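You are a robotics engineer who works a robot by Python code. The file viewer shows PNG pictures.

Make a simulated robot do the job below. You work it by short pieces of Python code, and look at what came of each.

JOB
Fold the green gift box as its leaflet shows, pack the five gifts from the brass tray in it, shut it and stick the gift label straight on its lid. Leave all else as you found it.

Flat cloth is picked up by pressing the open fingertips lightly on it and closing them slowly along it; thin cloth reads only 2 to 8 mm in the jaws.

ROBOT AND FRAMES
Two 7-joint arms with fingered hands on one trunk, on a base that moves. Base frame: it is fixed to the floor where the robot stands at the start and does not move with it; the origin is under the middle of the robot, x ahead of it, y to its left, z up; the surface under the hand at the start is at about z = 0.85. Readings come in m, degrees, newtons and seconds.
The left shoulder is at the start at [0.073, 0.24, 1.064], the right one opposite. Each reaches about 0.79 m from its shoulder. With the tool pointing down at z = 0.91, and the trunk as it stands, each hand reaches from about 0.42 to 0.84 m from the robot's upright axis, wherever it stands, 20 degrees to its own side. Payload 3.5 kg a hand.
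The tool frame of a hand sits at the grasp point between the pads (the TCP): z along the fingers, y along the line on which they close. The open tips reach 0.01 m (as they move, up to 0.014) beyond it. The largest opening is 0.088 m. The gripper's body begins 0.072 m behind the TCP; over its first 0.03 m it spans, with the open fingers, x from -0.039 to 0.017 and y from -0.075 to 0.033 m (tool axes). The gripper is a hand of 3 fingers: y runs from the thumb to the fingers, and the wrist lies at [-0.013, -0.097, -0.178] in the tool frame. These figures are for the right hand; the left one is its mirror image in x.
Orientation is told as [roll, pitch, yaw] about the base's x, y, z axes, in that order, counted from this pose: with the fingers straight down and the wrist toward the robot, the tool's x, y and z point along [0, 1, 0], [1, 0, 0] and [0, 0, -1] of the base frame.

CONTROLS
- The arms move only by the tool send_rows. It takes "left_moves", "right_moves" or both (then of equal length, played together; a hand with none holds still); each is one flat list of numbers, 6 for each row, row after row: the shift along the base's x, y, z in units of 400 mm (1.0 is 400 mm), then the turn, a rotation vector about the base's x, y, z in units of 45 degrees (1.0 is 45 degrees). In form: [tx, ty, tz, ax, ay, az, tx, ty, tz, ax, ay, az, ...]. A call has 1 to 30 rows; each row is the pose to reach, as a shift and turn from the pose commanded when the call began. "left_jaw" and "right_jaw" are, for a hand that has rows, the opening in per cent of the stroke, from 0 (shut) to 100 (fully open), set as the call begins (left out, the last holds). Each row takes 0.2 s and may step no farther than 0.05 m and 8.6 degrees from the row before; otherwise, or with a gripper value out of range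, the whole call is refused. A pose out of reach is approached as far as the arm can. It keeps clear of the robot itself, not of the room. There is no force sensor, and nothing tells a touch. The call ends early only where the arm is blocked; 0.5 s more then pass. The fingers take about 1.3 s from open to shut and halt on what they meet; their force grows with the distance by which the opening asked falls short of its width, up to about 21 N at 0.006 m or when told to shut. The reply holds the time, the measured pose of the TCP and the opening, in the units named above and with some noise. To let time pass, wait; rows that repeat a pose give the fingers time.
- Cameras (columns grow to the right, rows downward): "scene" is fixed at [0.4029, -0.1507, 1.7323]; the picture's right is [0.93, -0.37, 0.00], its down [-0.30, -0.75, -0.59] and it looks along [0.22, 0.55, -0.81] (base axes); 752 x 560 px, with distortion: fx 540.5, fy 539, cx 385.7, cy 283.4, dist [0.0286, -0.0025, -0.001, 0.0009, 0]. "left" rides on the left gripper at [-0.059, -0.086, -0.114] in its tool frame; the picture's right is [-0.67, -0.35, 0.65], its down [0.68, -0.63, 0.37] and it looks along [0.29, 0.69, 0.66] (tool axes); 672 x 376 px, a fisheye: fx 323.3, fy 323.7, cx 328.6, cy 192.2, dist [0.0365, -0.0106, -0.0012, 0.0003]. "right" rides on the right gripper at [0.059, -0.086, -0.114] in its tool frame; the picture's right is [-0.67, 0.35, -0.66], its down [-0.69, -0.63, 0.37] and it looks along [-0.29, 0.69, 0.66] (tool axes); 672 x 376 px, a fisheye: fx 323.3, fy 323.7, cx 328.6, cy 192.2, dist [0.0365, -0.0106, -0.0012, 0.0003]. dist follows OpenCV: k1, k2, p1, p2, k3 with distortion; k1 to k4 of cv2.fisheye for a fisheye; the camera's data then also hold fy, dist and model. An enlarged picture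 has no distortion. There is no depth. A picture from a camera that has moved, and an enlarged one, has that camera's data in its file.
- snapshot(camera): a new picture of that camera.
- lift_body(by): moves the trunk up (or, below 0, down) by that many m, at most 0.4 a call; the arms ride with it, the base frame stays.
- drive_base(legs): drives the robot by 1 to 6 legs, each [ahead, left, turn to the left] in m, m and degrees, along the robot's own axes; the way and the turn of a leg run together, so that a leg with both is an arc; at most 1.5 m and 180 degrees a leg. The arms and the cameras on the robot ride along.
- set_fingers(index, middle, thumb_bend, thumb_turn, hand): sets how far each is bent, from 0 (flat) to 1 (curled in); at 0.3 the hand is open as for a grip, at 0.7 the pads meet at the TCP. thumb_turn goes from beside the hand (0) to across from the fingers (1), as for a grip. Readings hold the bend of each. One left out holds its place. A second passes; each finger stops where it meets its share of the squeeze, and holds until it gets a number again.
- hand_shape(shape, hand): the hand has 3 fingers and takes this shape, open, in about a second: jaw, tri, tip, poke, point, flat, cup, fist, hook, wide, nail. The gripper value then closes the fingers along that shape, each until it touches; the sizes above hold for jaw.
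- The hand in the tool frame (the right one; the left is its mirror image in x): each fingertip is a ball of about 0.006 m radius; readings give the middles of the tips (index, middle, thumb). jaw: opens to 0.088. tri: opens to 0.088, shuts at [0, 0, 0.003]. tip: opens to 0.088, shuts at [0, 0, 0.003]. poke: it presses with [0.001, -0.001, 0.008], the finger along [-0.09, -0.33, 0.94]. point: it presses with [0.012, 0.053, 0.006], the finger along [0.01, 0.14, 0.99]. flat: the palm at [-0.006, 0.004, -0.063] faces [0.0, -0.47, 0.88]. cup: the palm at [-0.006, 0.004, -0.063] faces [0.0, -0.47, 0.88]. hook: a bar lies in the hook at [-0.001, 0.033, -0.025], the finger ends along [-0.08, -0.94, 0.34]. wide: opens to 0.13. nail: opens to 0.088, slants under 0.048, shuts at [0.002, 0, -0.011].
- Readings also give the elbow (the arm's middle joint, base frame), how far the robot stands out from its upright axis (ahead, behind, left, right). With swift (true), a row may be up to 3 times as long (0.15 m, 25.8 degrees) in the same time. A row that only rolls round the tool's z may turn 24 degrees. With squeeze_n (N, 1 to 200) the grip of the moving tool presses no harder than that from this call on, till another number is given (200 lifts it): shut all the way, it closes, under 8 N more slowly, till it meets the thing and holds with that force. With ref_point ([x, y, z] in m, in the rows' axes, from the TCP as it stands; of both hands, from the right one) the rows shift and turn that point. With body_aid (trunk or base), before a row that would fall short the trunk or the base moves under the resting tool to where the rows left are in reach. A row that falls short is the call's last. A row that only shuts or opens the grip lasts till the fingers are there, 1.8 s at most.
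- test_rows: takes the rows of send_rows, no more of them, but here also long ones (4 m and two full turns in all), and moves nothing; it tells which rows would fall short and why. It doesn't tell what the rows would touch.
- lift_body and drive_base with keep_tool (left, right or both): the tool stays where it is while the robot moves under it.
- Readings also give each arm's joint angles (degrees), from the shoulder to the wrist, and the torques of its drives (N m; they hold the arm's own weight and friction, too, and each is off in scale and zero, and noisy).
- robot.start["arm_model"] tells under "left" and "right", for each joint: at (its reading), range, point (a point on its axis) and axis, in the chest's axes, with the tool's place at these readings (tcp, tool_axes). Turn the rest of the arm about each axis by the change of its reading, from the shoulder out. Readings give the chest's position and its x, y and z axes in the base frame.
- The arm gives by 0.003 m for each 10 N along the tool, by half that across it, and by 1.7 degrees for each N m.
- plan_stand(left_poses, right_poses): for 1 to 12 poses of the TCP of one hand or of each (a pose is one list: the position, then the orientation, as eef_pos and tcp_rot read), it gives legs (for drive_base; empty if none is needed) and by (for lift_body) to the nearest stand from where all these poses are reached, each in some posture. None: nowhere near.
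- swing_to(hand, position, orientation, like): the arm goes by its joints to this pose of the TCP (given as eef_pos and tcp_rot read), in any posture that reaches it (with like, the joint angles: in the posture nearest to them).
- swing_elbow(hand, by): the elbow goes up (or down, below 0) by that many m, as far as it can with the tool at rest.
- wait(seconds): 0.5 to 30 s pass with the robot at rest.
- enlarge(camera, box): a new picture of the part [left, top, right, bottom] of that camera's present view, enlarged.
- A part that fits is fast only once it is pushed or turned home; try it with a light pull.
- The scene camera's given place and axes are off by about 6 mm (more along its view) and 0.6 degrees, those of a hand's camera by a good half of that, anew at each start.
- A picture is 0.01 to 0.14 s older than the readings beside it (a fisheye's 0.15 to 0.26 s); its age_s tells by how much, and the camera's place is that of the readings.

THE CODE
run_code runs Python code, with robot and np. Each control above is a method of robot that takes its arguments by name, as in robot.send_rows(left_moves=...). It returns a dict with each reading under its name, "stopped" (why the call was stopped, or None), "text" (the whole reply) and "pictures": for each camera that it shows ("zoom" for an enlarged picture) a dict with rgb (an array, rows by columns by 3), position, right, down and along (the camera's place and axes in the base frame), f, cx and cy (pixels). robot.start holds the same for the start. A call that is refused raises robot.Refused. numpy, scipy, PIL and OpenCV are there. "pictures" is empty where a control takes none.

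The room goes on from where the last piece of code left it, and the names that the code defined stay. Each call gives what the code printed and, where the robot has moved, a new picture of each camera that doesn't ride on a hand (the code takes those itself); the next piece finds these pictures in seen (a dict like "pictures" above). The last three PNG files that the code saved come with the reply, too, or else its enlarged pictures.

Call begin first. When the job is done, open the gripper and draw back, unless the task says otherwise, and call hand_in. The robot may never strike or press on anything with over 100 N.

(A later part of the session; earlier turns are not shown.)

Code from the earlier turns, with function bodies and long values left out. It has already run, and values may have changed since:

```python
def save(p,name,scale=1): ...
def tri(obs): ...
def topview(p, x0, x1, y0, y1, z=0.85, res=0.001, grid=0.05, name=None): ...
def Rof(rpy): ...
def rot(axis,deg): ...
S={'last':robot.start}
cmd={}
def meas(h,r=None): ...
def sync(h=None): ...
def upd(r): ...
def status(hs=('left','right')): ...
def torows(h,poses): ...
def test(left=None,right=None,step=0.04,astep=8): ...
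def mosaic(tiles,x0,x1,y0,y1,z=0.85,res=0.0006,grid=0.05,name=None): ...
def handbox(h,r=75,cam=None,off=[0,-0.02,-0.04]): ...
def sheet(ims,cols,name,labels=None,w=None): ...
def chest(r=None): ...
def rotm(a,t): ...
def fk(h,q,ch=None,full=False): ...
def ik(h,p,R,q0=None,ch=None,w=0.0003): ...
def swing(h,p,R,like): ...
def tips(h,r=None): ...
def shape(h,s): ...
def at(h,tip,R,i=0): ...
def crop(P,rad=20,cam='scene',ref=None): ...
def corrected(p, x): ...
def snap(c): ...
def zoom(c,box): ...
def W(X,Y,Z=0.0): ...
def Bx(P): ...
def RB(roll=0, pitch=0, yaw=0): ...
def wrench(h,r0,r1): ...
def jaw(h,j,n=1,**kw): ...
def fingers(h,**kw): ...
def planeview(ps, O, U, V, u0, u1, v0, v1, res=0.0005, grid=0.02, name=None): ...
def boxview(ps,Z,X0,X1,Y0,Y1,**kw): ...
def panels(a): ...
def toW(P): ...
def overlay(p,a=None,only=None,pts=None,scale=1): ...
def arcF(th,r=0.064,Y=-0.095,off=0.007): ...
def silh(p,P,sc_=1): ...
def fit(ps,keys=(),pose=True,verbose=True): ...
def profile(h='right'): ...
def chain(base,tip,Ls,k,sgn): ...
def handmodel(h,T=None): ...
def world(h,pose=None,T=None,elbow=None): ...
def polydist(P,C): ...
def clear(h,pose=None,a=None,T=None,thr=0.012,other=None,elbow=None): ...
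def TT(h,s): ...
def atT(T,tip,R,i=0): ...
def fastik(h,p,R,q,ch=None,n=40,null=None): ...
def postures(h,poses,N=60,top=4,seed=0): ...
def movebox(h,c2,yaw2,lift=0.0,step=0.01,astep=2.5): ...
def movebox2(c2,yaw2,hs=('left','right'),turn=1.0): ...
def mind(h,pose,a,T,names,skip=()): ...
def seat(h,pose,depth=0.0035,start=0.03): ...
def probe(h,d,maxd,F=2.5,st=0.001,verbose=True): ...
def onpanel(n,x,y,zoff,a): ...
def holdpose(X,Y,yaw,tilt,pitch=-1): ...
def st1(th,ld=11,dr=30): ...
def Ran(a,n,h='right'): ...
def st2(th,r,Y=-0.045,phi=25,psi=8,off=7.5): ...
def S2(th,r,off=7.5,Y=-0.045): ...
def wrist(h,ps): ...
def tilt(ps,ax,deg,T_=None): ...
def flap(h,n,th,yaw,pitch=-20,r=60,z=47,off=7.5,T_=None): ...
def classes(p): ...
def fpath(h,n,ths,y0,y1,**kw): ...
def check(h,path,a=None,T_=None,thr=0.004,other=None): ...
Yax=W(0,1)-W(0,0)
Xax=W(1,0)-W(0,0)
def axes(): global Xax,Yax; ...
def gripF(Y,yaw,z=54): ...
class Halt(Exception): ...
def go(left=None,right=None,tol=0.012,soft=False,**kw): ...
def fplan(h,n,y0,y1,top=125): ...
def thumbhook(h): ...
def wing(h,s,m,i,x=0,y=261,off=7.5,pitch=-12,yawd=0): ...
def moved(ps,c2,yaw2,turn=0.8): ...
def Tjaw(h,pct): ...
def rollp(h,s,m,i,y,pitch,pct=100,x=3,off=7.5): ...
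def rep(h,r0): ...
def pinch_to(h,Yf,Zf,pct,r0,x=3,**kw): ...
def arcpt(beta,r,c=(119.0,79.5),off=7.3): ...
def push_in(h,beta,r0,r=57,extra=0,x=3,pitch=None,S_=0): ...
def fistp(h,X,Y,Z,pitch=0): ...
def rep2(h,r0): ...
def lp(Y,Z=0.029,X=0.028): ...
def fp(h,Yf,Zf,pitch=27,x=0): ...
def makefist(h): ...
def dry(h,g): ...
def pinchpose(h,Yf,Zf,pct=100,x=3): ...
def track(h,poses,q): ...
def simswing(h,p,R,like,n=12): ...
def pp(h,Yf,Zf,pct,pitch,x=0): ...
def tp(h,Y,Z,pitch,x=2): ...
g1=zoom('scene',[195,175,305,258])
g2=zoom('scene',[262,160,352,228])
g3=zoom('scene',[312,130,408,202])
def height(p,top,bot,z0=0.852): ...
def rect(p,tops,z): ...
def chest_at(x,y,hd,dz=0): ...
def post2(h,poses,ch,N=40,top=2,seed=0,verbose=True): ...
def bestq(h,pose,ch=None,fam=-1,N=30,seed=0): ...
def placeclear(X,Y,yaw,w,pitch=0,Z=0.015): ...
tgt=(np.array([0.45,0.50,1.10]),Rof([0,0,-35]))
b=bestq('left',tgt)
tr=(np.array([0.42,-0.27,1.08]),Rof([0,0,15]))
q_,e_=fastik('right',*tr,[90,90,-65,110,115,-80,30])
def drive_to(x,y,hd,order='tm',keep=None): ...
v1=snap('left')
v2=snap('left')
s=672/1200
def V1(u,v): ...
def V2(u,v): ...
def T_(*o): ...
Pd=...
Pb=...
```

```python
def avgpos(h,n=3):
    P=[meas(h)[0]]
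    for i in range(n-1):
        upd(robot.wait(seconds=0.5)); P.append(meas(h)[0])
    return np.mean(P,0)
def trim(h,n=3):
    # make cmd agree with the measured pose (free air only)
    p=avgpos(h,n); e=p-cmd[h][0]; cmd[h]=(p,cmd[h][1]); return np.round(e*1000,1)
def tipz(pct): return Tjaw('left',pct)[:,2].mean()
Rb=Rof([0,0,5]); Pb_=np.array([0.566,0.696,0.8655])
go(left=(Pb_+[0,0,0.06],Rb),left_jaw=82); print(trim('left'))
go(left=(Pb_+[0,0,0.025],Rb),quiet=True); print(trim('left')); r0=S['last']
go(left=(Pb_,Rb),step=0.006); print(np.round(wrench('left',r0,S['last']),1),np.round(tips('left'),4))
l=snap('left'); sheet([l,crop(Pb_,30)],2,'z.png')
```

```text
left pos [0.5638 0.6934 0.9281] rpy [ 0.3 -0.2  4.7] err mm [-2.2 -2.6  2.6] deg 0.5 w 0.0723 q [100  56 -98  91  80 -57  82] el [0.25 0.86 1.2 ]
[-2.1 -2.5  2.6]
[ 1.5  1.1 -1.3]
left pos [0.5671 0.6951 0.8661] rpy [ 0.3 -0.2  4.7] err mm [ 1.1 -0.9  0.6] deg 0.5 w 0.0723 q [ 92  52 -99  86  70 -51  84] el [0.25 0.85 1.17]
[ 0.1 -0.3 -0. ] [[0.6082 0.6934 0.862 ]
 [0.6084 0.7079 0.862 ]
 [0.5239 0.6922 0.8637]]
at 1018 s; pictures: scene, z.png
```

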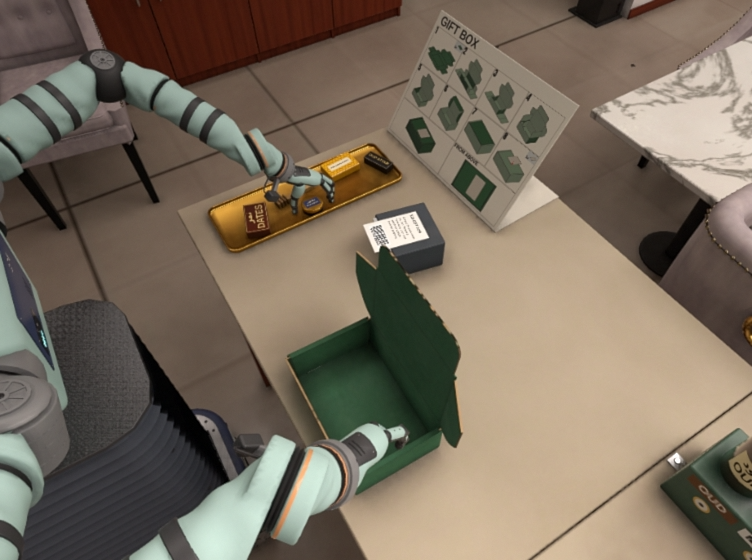

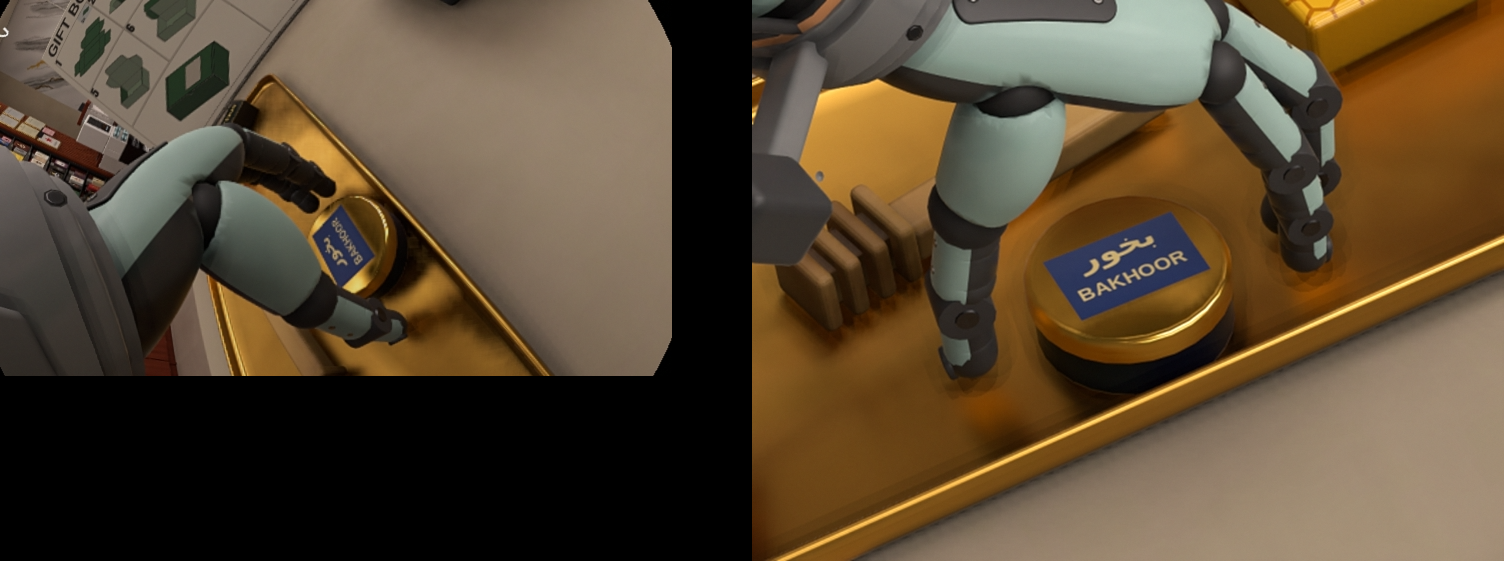

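```python
go(left=(Pb_-[0,0,0.001],Rb),quiet=True)
print(jaw('left',0,n=1,squeeze_n=10)); upd(robot.wait(seconds=0.7)); print(S['last']['left_width'],np.round(tips('left'),4)); zg=avgpos('left')[2]; print(zg)
go(left=(Pb_+[0,0,0.04],Rb),step=0.008); 
l=snap('left'); sheet([l,crop(Pb_+[0,0,0.03],35)],2,'z.png')
```

```text
0.0424
0.041 [[0.5937 0.6932 0.8615]
 [0.5907 0.7079 0.8618]
 [0.5387 0.6935 0.8627]]
0.8642
left pos [0.5655 0.6975 0.9056] rpy [ 0.3 -0.2  4.7] err mm [-0.5  1.5  0.1] deg 0.5 w 0.0409 q [ 96  55 -98  89  76 -54  82] el [0.25 0.86 1.19]
at 1023 s; pictures: scene, z.png
```

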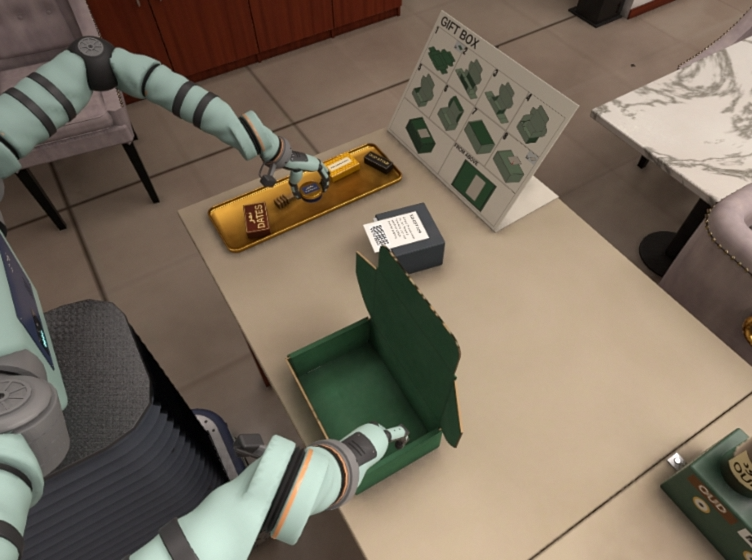

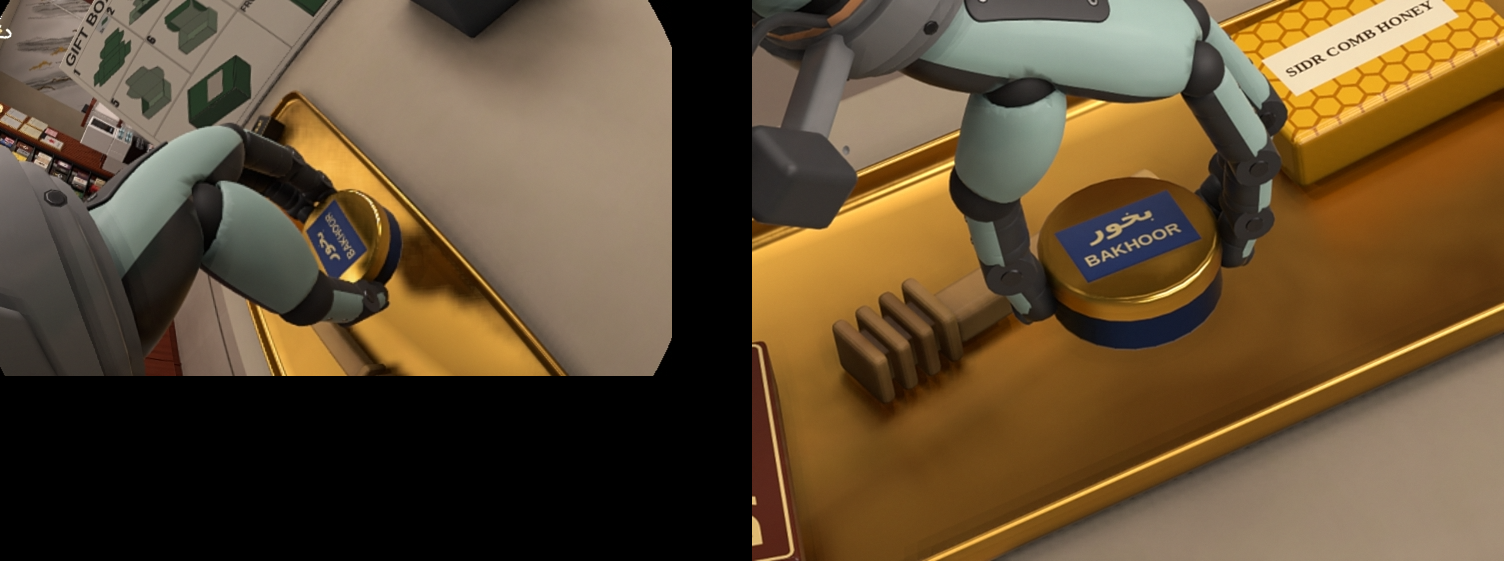

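```python
PICK=(-0.02,0.42,9.3); PLACE=(0.0,0.19,9.3)
def carry(Rw,z=0.985):
    bx,by,bh=S['last']['robot x, y, heading']; p=cmd['left'][0]
    t=np.array([bx,by,z])+rot([0,0,1],bh)@np.array([0.46,0.15,0])
    go(left=[(np.array([p[0],p[1],z]),cmd['left'][1]),(t,Rw)],step=0.025,quiet=True)
carry(Rof([0,0,-35]))
drive_to(*PLACE)
z=zoom('scene',[240,200,620,560]); fit([z]); axes()
ps=(W(-0.027,0.060,0.0027+zg-0.852),RB(0,0,-45))
up=(ps[0]+[0,0,0.11],ps[1])
check('left',[up,(ps[0]+[0,0,0.004],ps[1])],thr=0.004,other=world('right'))
go(left=up,step=0.025)
```

```text
base [0.0007, 0.1984, 9.3] None
box [0.5015 0.204  0.85  ] yaw 7.5 {'F': 85.5, 'B': 88.0, 'Lid': -2.5, 'DR': 22.0, 'BR': 90.0, 'FR': 90.0, 'BL': 90.0, 'FL': 90.0, 'SL': 90.0, 'ML': 90.0, 'IL': 90.0, 'SR': 90.0, 'MR': 90.0, 'IR': 90.0}
check clear
left pos [0.468  0.2593 0.9733] rpy [  0.2   0.5 -37.5] err mm [ 1.1 -0.6 -1.6] deg 0.5 w 0.0408 q [105  48 -90 112  84 -54  66] el [0.29 0.59 1.23]
at 1030 s; pictures: scene, 1078_zoom.png
```

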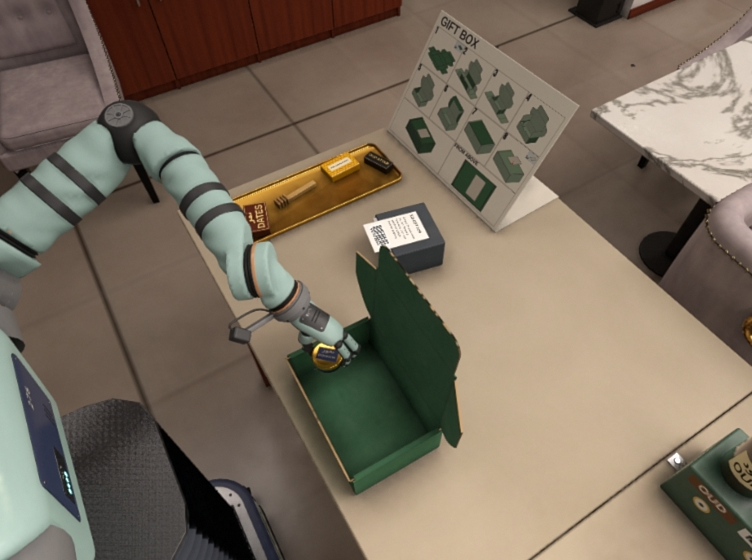

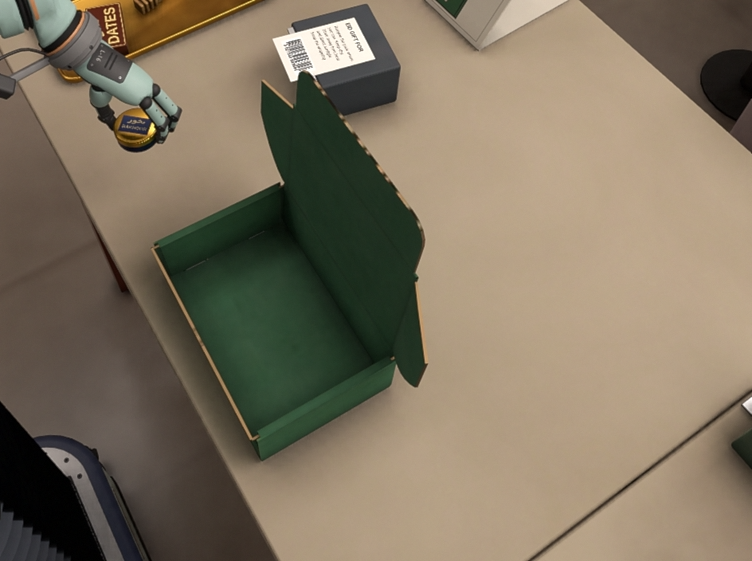

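```python
def putdown(ps,open_pct,h='left',F=1.8):
    go(**{h:(ps[0]+[0,0,0.012],ps[1])},step=0.015,quiet=True); print('trim',trim(h))
    go(**{h:(ps[0]+[0,0,0.006],ps[1])},quiet=True); r0=S['last']
    for dz in (0.003,0.001,-0.0005,-0.002,-0.0035,-0.005):
        go(**{h:(ps[0]+[0,0,dz],ps[1])},quiet=True); f=wrench(h,r0,S['last']); print(dz,np.round(f,1),round((meas(h)[0]-ps[0])[2]*1000,1))
        if f[2]>F: break
    go(**{h:(cmd[h][0]+[0,0,0.0008],ps[1])},quiet=True)
    print('open',jaw(h,open_pct,n=3))
    go(**{h:[(ps[0]+[0,0,0.03],ps[1])]},step=0.01,quiet=True)
    go(**{h:[(ps[0]+[0,0,0.12],ps[1])]},step=0.025,quiet=True)
putdown(ps,64)
carry(Rof([0,0,-50]))
save(zoom('scene',[270,310,470,500]),'z.png')
```

```text
trim [ 0.3  0.5 -0.5]
0.003 [-0.6  1.1  1.8] 3.7
open 0.0573
at 1041 s; pictures: scene, z.png
```

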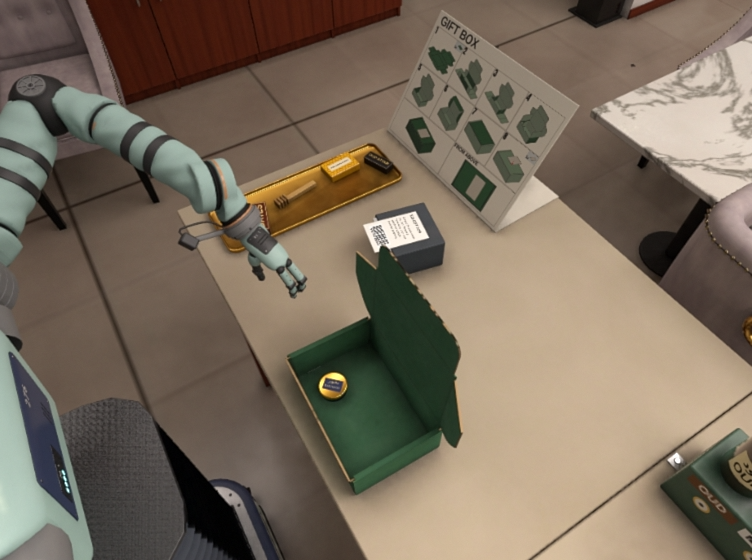

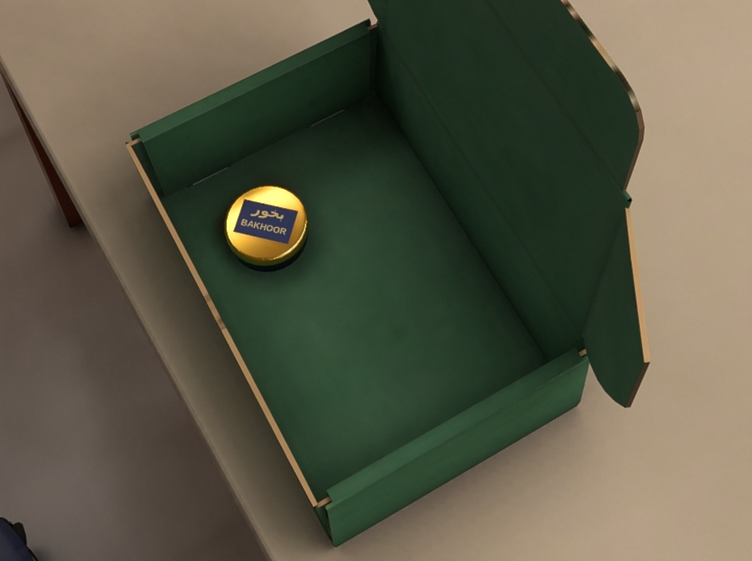

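```python
def putdown(ps,open_pct,h='left',F=3.0):
    go(**{h:(ps[0]+[0,0,0.012],ps[1])},step=0.015,quiet=True); print('trim',trim(h))
    go(**{h:(ps[0]+[0,0,0.006],ps[1])},quiet=True); r0=S['last']
    for dz in (0.002,0.0,-0.0015,-0.003,-0.0045):
        go(**{h:(ps[0]+[0,0,dz],ps[1])},quiet=True); f=wrench(h,r0,S['last']); print(dz,np.round(f,1),round((meas(h)[0]-ps[0])[2]*1000,1))
        if f[2]>F: break
    go(**{h:(cmd[h][0]+[0,0,0.0012],ps[1])},quiet=True)
    print('open',jaw(h,open_pct,n=3))
    go(**{h:[(ps[0]+[0,0,0.03],ps[1])]},step=0.01,quiet=True)
    go(**{h:[(ps[0]+[0,0,0.12],ps[1])]},step=0.025,quiet=True)
drive_to(0.0,0.43,9.3)
Rd=Rof([0,0,-68.7]); Pq=np.array([0.538,0.7465,0.8645])
go(left=[(Pq+[0,0,0.10],Rd),(Pq+[0,0,0.025],Rd)],left_jaw=40); print(trim('left'))
go(left=(Pq+[0,0,0.006],Rd),step=0.008,quiet=True); r0=S['last']
for dz in (0.003,0.001,0,-0.001,-0.002,-0.003):
    go(left=(Pq+[0,0,dz],Rd),quiet=True); f=wrench('left',r0,S['last']); print(dz,np.round(f,1),np.round(tips('left')[:,2],4))
    if f[2]>2.5: break
l=snap('left'); sheet([l,crop(Pq,30)],2,'z.png')
```

```text
base [-0.0074, 0.4286, 8.9] None
left pos [0.5369 0.7495 0.8905] rpy [ -0.1  -0.1 -68.6] err mm [-1.1  3.   1. ] deg 0.2 w 0.0343 q [ 77  59 -75  70 143 -67 -46] el [0.23 0.9  1.13]
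[-1.3  2.9  0.9]
0.003 [0.1 0.4 0.8] [0.8639 0.864  0.8642]
0.001 [0.2 0.4 0.5] [0.8616 0.8617 0.8619]
0 [ 0.6  0.  -0.1] [0.8617 0.8618 0.862 ]
-0.001 [0.2 0.7 3. ] [0.8622 0.8624 0.8624]
at 1049 s; pictures: scene, z.png
```

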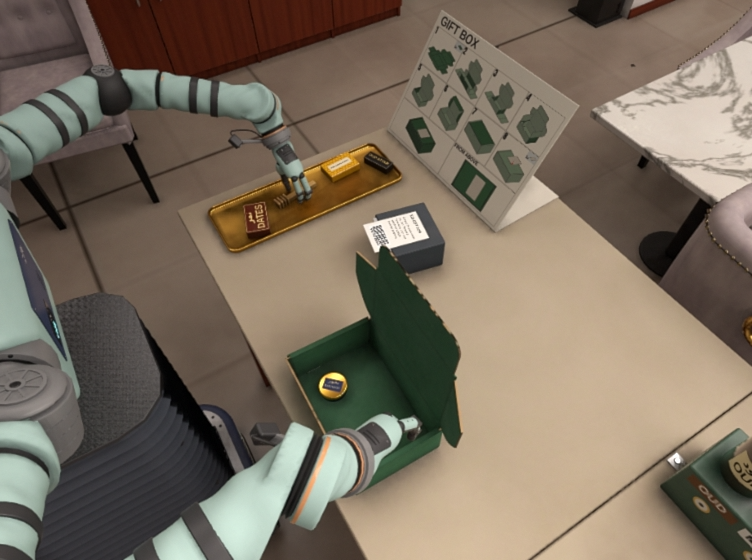

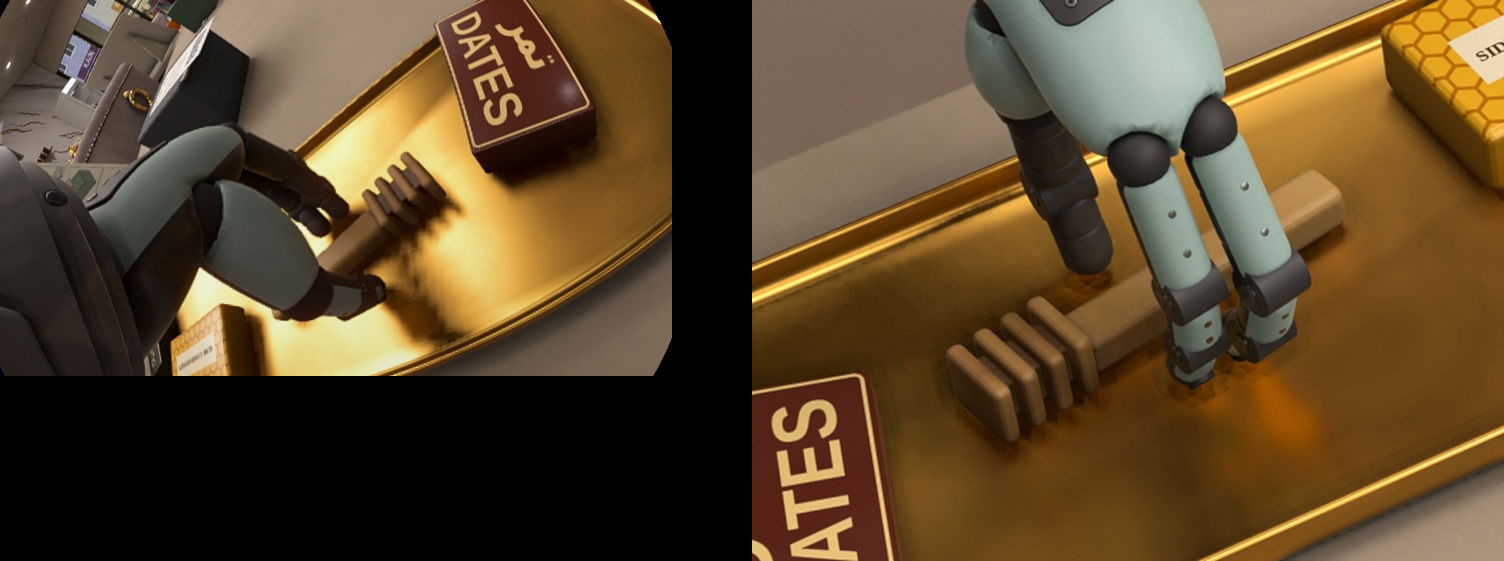

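```python
for dz in (-0.002,-0.003,-0.004):
    go(left=(Pq+[0,0,dz],Rd),quiet=True); f=wrench('left',r0,S['last']); print(dz,np.round(f,1),np.round(tips('left')[:,2],4))
    if f[2]>4: break
go(left=(Pq+[0,0,dz+0.002],Rd),quiet=True); print(np.round(wrench('left',r0,S['last']),1))
print(jaw('left',0,n=1,squeeze_n=10)); upd(robot.wait(seconds=0.7)); print(S['last']['left_width'],np.round(tips('left'),4)); zg=avgpos('left')[2]; print(zg)
go(left=(Pq+[0,0,0.04],Rd),step=0.008); 
l=snap('left'); sheet([l,crop(Pq+[0,0,0.03],35)],2,'z.png')
```

```text
-0.002 [-0.2  0.6  4.3] [0.8627 0.8631 0.8621]
[0.7 0.1 2. ]
0.008
0.0076 [[0.5376 0.7374 0.8617]
 [0.5539 0.7419 0.8629]
 [0.5368 0.7593 0.8628]]
0.8656
left pos [0.538  0.746  0.9026] rpy [ -0.1  -0.1 -68.6] err mm [ 0.  -0.5 -1.9] deg 0.2 w 0.0083 q [ 78  60 -75  70 143 -68 -45] el [0.24 0.9  1.14]
at 1054 s; pictures: scene, z.png
```

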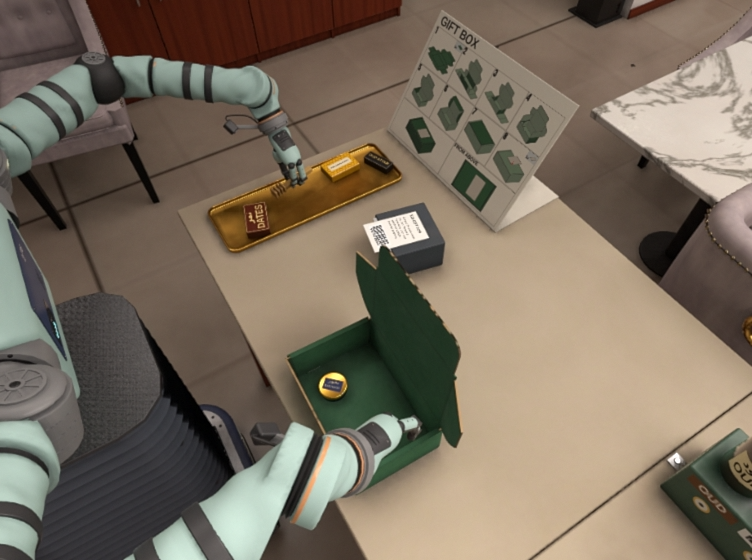

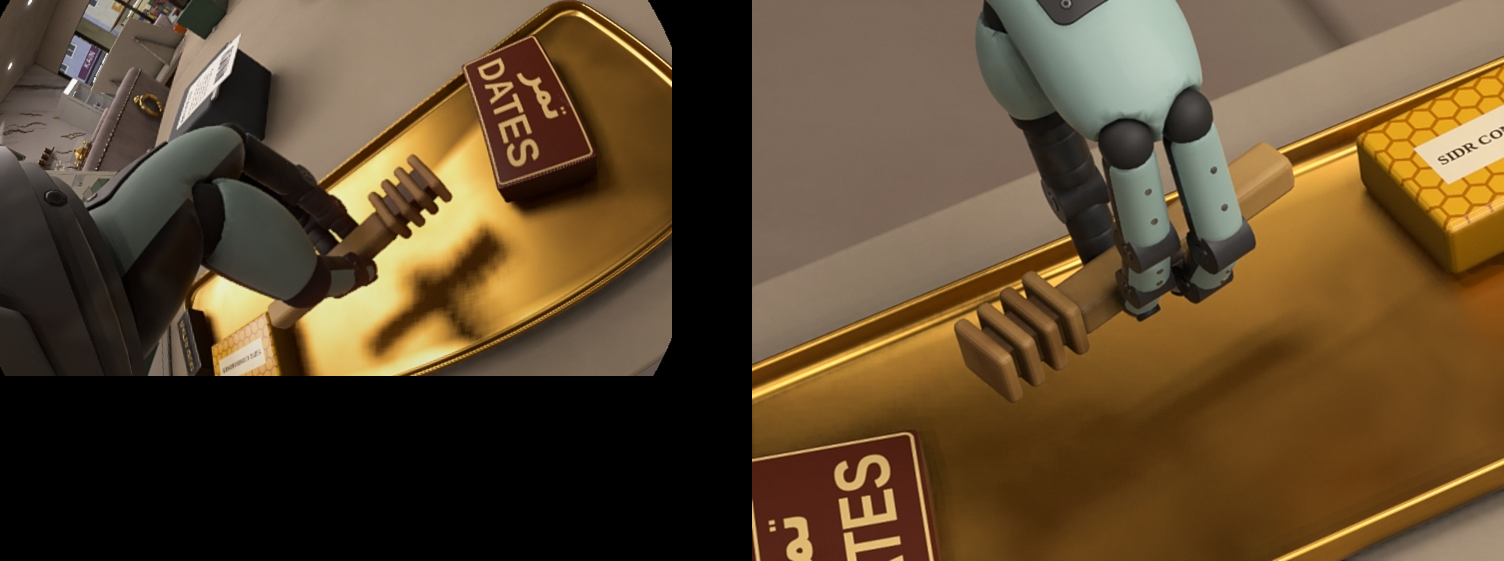

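```python
carry(Rof([0,0,-35]))
drive_to(-0.025,0.17,9.3)
ps=(W(-0.035,-0.040,0.0027+zg-0.8552),RB(0,0,-2))
up=(ps[0]+[0,0,0.11],ps[1])
ok=check('left',[up,(ps[0]+[0,0,0.006],ps[1])],thr=0.004,other=world('right'))
print(test(left=[up,ps]))
go(left=up,step=0.025)
save(zoom('scene',[270,310,470,500]),'z.png')
```

```text
base [-0.0244, 0.1719, 8.7] None
check clear
every row is in reach
left fingertips at the last pose, as now bent (base frame): [[0.481, 0.157, 0.859], [0.481, 0.17, 0.859], [0.46, 0.159, 0.86]]
left pos [0.4737 0.1608 0.9753] rpy [-0.2 -0.2  5.5] err mm [1.6 1.1 2.2] deg 0.3 w 0.0085 q [116  24 -95  97  92 -84 126] el [0.31 0.43 1.25]
at 1062 s; pictures: scene, z.png
```

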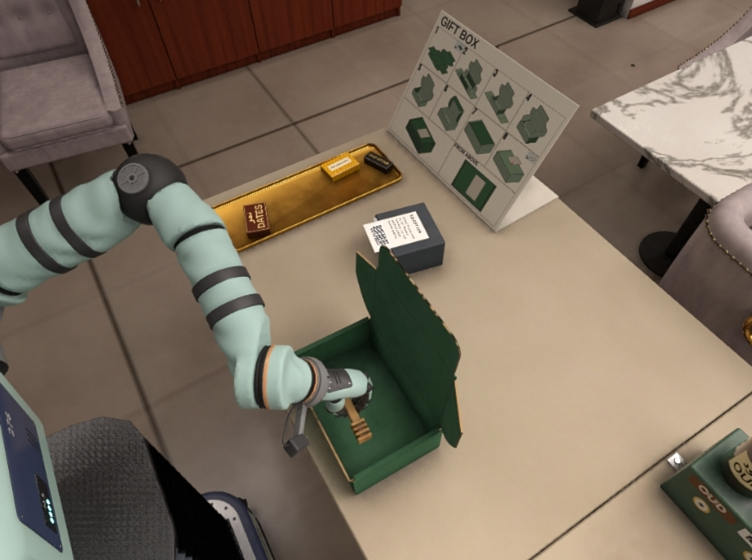

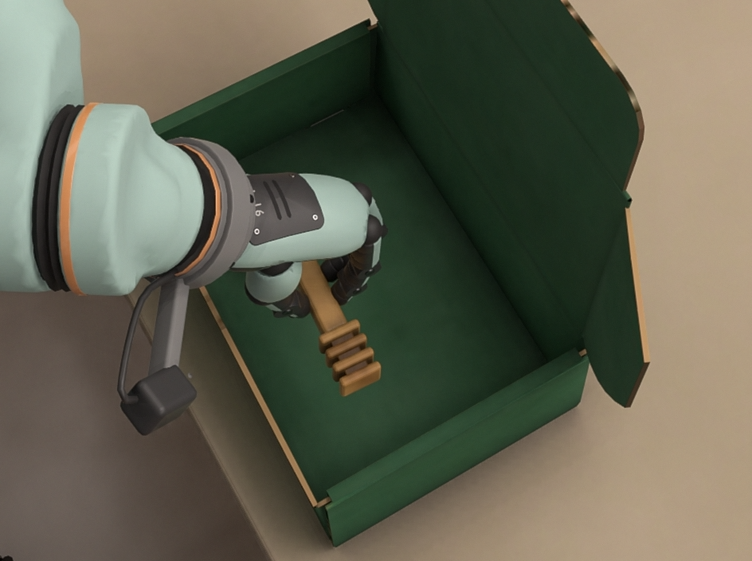

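```python
putdown(ps,24)
carry(Rof([0,0,-10]))
z=zoom('scene',[270,310,470,500]); save(z,'z.png')
def boxtop(z,Z,name='top.png'):
    planeview(z,W(0,0,Z),Xax,Yax,-0.09,0.09,-0.13,0.13,res=0.0003,grid=0.02,name=name)
boxtop(z,0.018)
```

```text
trim [ 1.3 -1.  -1.5]
0.002 [-1.   0.4  1. ] 0.9
0.0 [-0.1 -0.1  0.1] -0.0
-0.0015 [ 0.1 -0.1  1.4] 0.1
-0.003 [-3.   0.2  9. ] -0.1
open 0.0196
at 1075 s; pictures: scene, z.png, top.png
```

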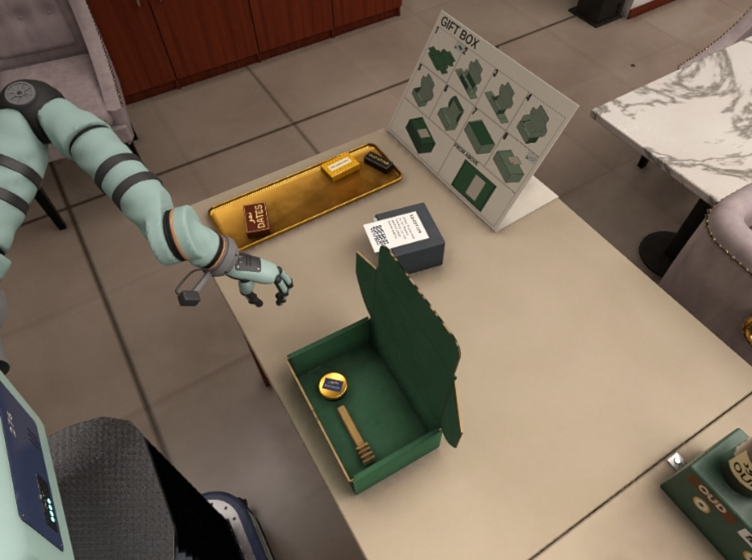

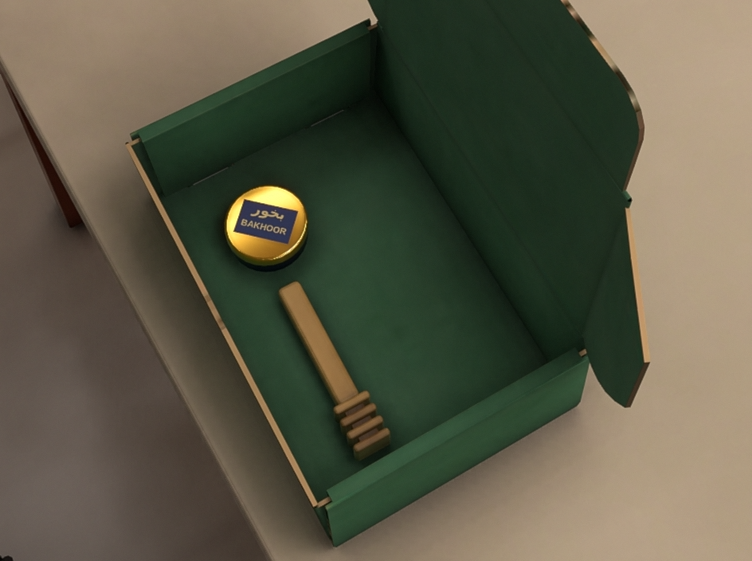

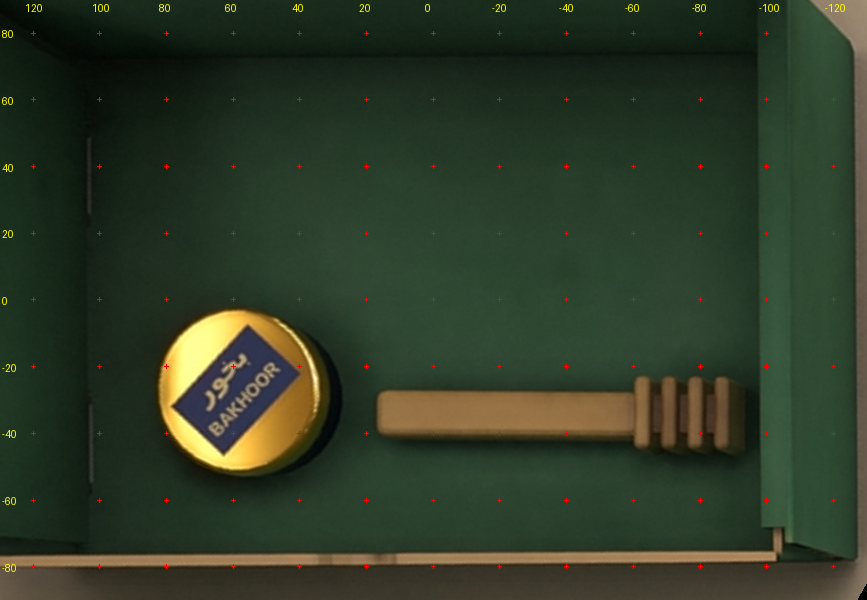

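```python
drive_to(-0.05,0.42,9.3)
TILT=rot([0,1,0],8)
Rq=Rof([0,0,-7.5])@TILT; Pq=np.array([0.4396,0.6985,0.8675])
def descend(Pq,Rq,pct,h='left'):
    go(**{h:[(np.array([Pq[0],Pq[1],max(cmd[h][0][2],0.96)]),Rq),(Pq+[0,0,0.035],Rq)],h+'_jaw':pct}); print(trim(h))
    go(**{h:(Pq+[0,0,0.022],Rq)},step=0.008,quiet=True); r0=S['last']
    for dz in (0.014,0.008,0.003,0):
        go(**{h:(Pq+[0,0,dz],Rq)},quiet=True); f=wrench(h,r0,S['last']); print(dz,np.round(f,1),np.round(tips(h)[:,2],4))
        if f[2]>3.5: print('touch'); break
    l=snap(h); sheet([l,crop(Pq,32)],2,'z.png')
descend(Pq,Rq,80)
```

```text
base [-0.0467, 0.4199, 8.6] None
left pos [0.4398 0.7029 0.9036] rpy [ 7.5 -0.2 -7.6] err mm [0.2 4.4 1.1] deg 0.5 w 0.0717 q [ 93  70 -98 117  63 -60  86] el [0.17 0.9  1.2 ]
[0.2 4.4 1.1]
0.014 [ 1.4  0.1 -1.8] [0.8756 0.8787 0.8771]
0.008 [ 0.9  0.  -0.9] [0.8712 0.8743 0.8727]
0.003 [ 0.8  0.2 -1.2] [0.8662 0.8693 0.8677]
0 [ 0.9  0.3 -0.7] [0.8632 0.8663 0.8647]
at 1083 s; pictures: scene, z.png
```

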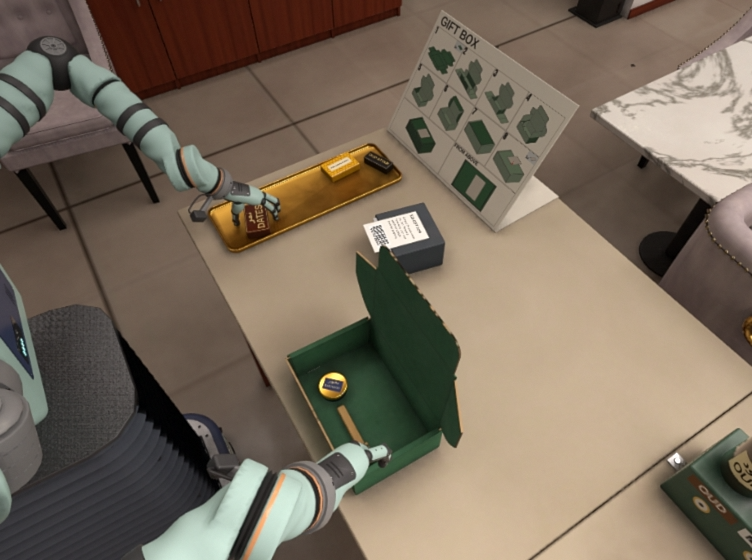

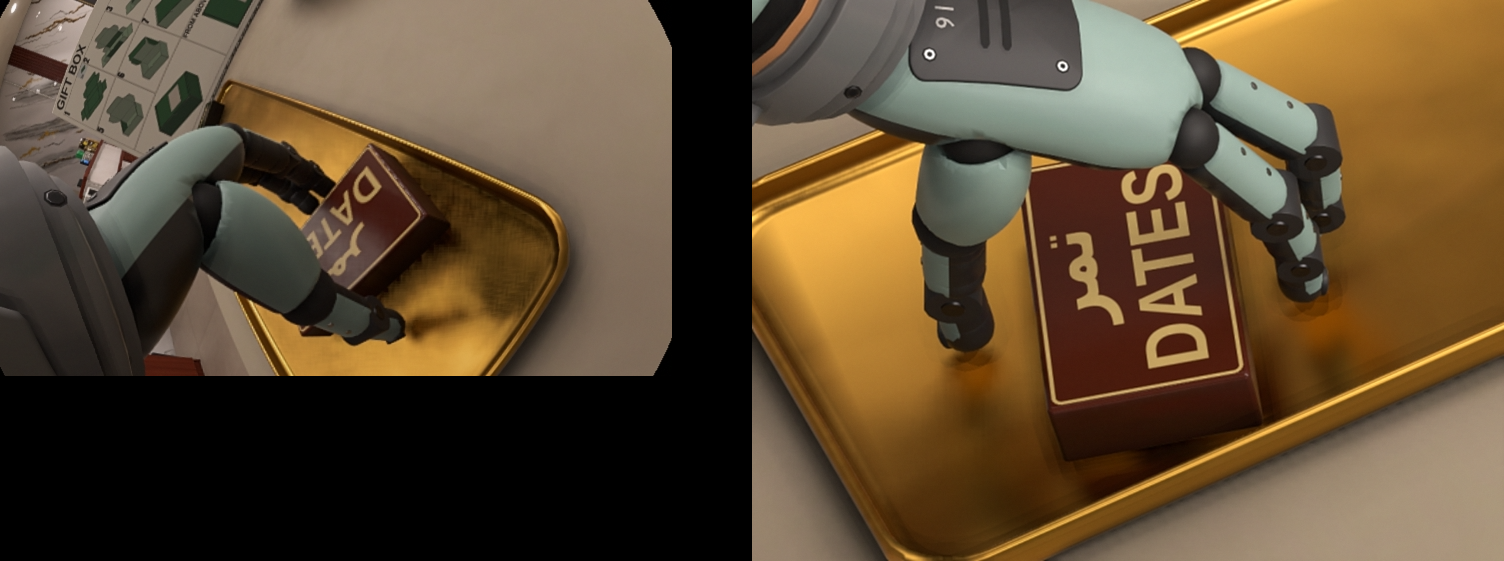

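```python
def grab(Pq,Rq,N=12,dz=-0.001,h='left'):
    go(**{h:(Pq+[0,0,dz],Rq)},quiet=True)
    print(jaw(h,0,n=1,squeeze_n=N)); upd(robot.wait(seconds=0.7)); print(S['last'][h+'_width'],np.round(tips(h),4)); zg=avgpos(h)[2]; print('zg',zg)
    go(**{h:(Pq+[0,0,0.04],Rq)},step=0.008)
    l=snap(h); sheet([l,crop(Pq+[0,0,0.03],38)],2,'z.png'); return zg
zg=grab(Pq,Rq)
```

```text
0.0446
0.0447 [[0.4625 0.6914 0.8618]
 [0.4656 0.7052 0.8638]
 [0.407  0.7033 0.8621]]
zg 0.8655
left pos [0.4369 0.6976 0.9071] rpy [ 7.5 -0.2 -7.6] err mm [-2.7 -0.9 -0.4] deg 0.5 w 0.0447 q [ 92  70 -97 117  64 -62  86] el [0.17 0.9  1.2 ]
at 1089 s; pictures: scene, z.png
```

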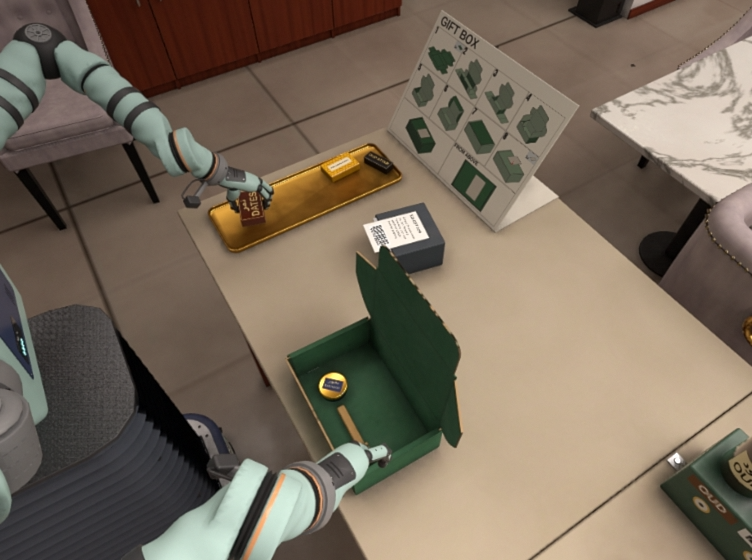

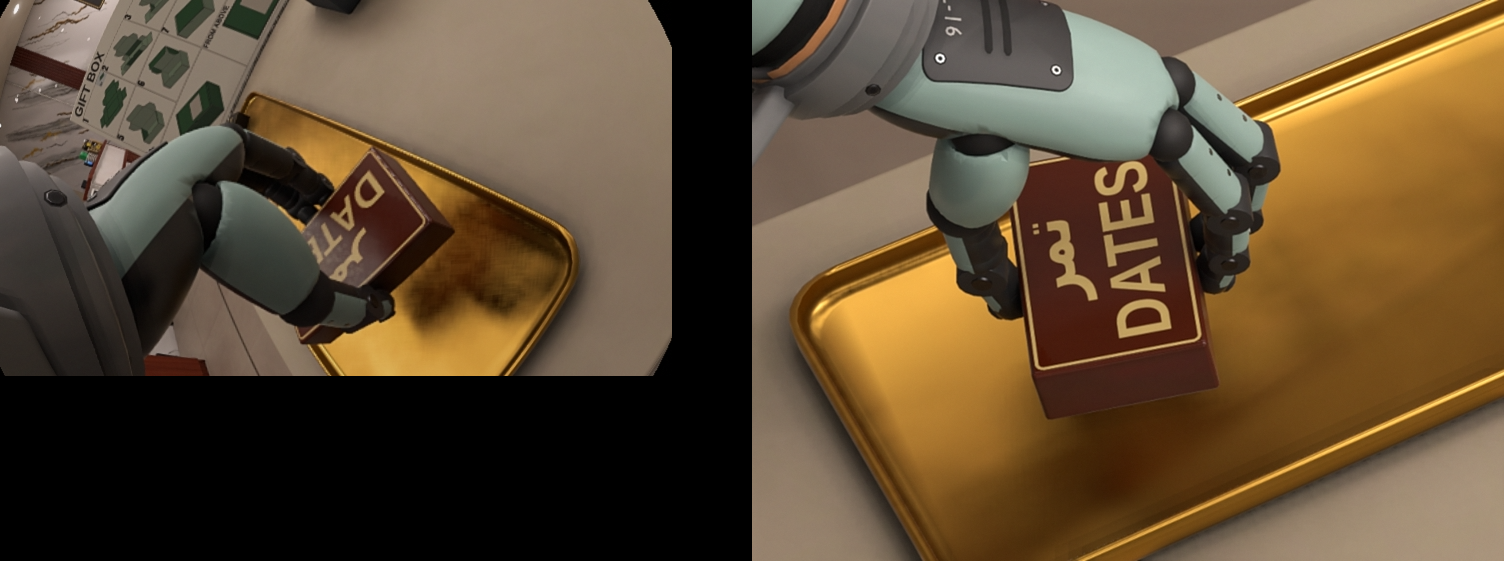

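```python
carry(Rof([0,0,-45])@TILT)
drive_to(0.02,0.17,5,order='mt')
ps=(W(0.026,-0.059,0.0027+zg-0.854),RB(0,0,-90)@TILT)
up=(ps[0]+[0,0,0.11],ps[1]); mid=(W(-0.01,-0.02,0.13),RB(0,0,-80)@TILT)
ok=check('left',[mid,up,(ps[0]+[0,0,0.006],ps[1])],thr=0.005,other=world('right'))
print(test(left=[mid,up,ps]))
if ok: go(left=[mid,up],step=0.025)
save(zoom('scene',[270,310,470,500]),'z.png')
```

```text
base [0.0209, 0.1742, 5.0] None
check clear
every row is in reach
left fingertips at the last pose, as now bent (base frame): [[0.529, 0.145, 0.859], [0.543, 0.148, 0.862], [0.535, 0.152, 0.862]]
left pos [0.5332 0.1481 0.9738] rpy [  7.9   0.1 -82.3] err mm [-1.8 -0.8 -0.4] deg 0.2 w 0.0 q [ 98  36 -82  87 115 -52  -8] el [0.36 0.49 1.19]
at 1098 s; pictures: scene, z.png
```

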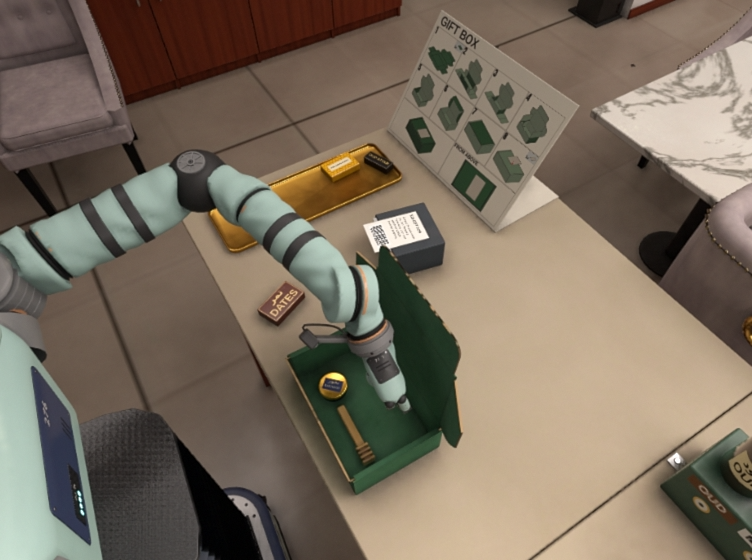

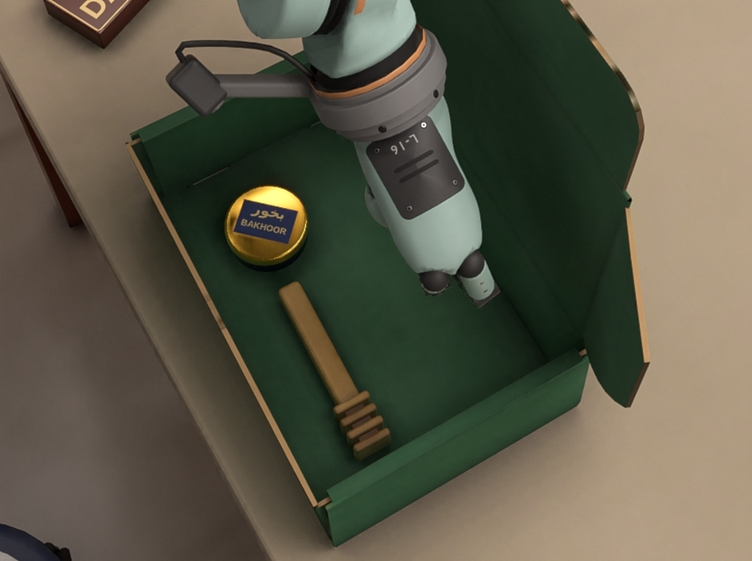

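```python
print(S['last']['left_bend'],S['last']['left_fingertips'])
go(left=[mid,(W(-0.06,0.08,0.16),RB(0,0,-70))],left_jaw=80,step=0.025)
gd=zoom('scene',[240,268,330,336]); save(gd,'z.png')
topview(gd,0.36,0.50,0.38,0.52,z=0.869,res=0.0002,grid=0.02,name='top.png')
```

```text
[0.7, 0.71, 0.7, 1.0] [[-0.0057, 0.0022, 0.0032], [0.0098, 0.0028, 0.0031], [0.0021, -0.0033, 0.0018]]
left pos [0.4318 0.2747 1.0089] rpy [ -0.1   0.1 -62.6] err mm [ 0.3 -0.7 -1.1] deg 0.2 w 0.0706 q [105  69 -89 124 107 -46  23] el [0.27 0.62 1.25]
at 1102 s; pictures: scene, z.png, top.png
```

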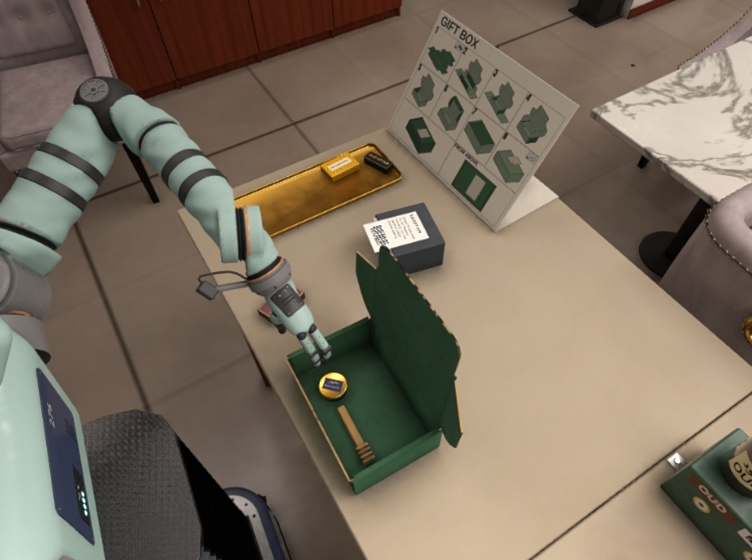

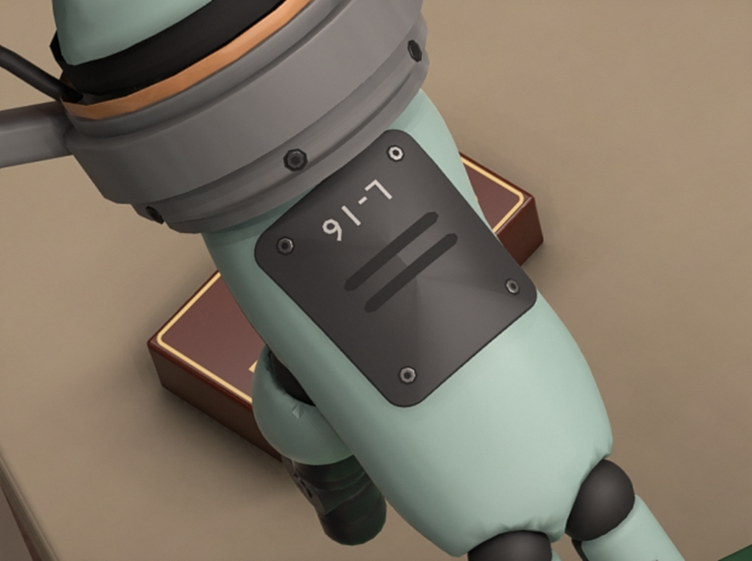

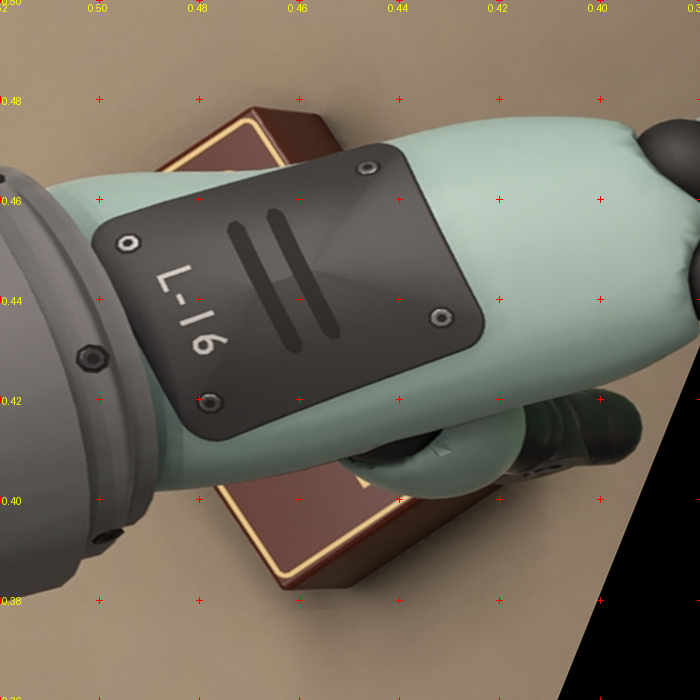

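```python
go(left=(np.array([0.43,0.53,0.99]),Rof([0,0,-50])))
gd=zoom('scene',[240,268,330,336]); l=snap('left'); sheet([gd,l],2,'z.png')
topview(gd,0.36,0.50,0.40,0.54,z=0.869,res=0.0002,grid=0.02,name='top.png')
```

```text
left pos [0.4289 0.529  0.9878] rpy [ -0.1  -0.2 -50.2] err mm [-1.1 -1.  -2.2] deg 0.3 w 0.0706 q [ 85 103 -86 115 136 -49 -26] el [0.11 0.7  1.24]
at 1105 s; pictures: scene, z.png, top.png
```

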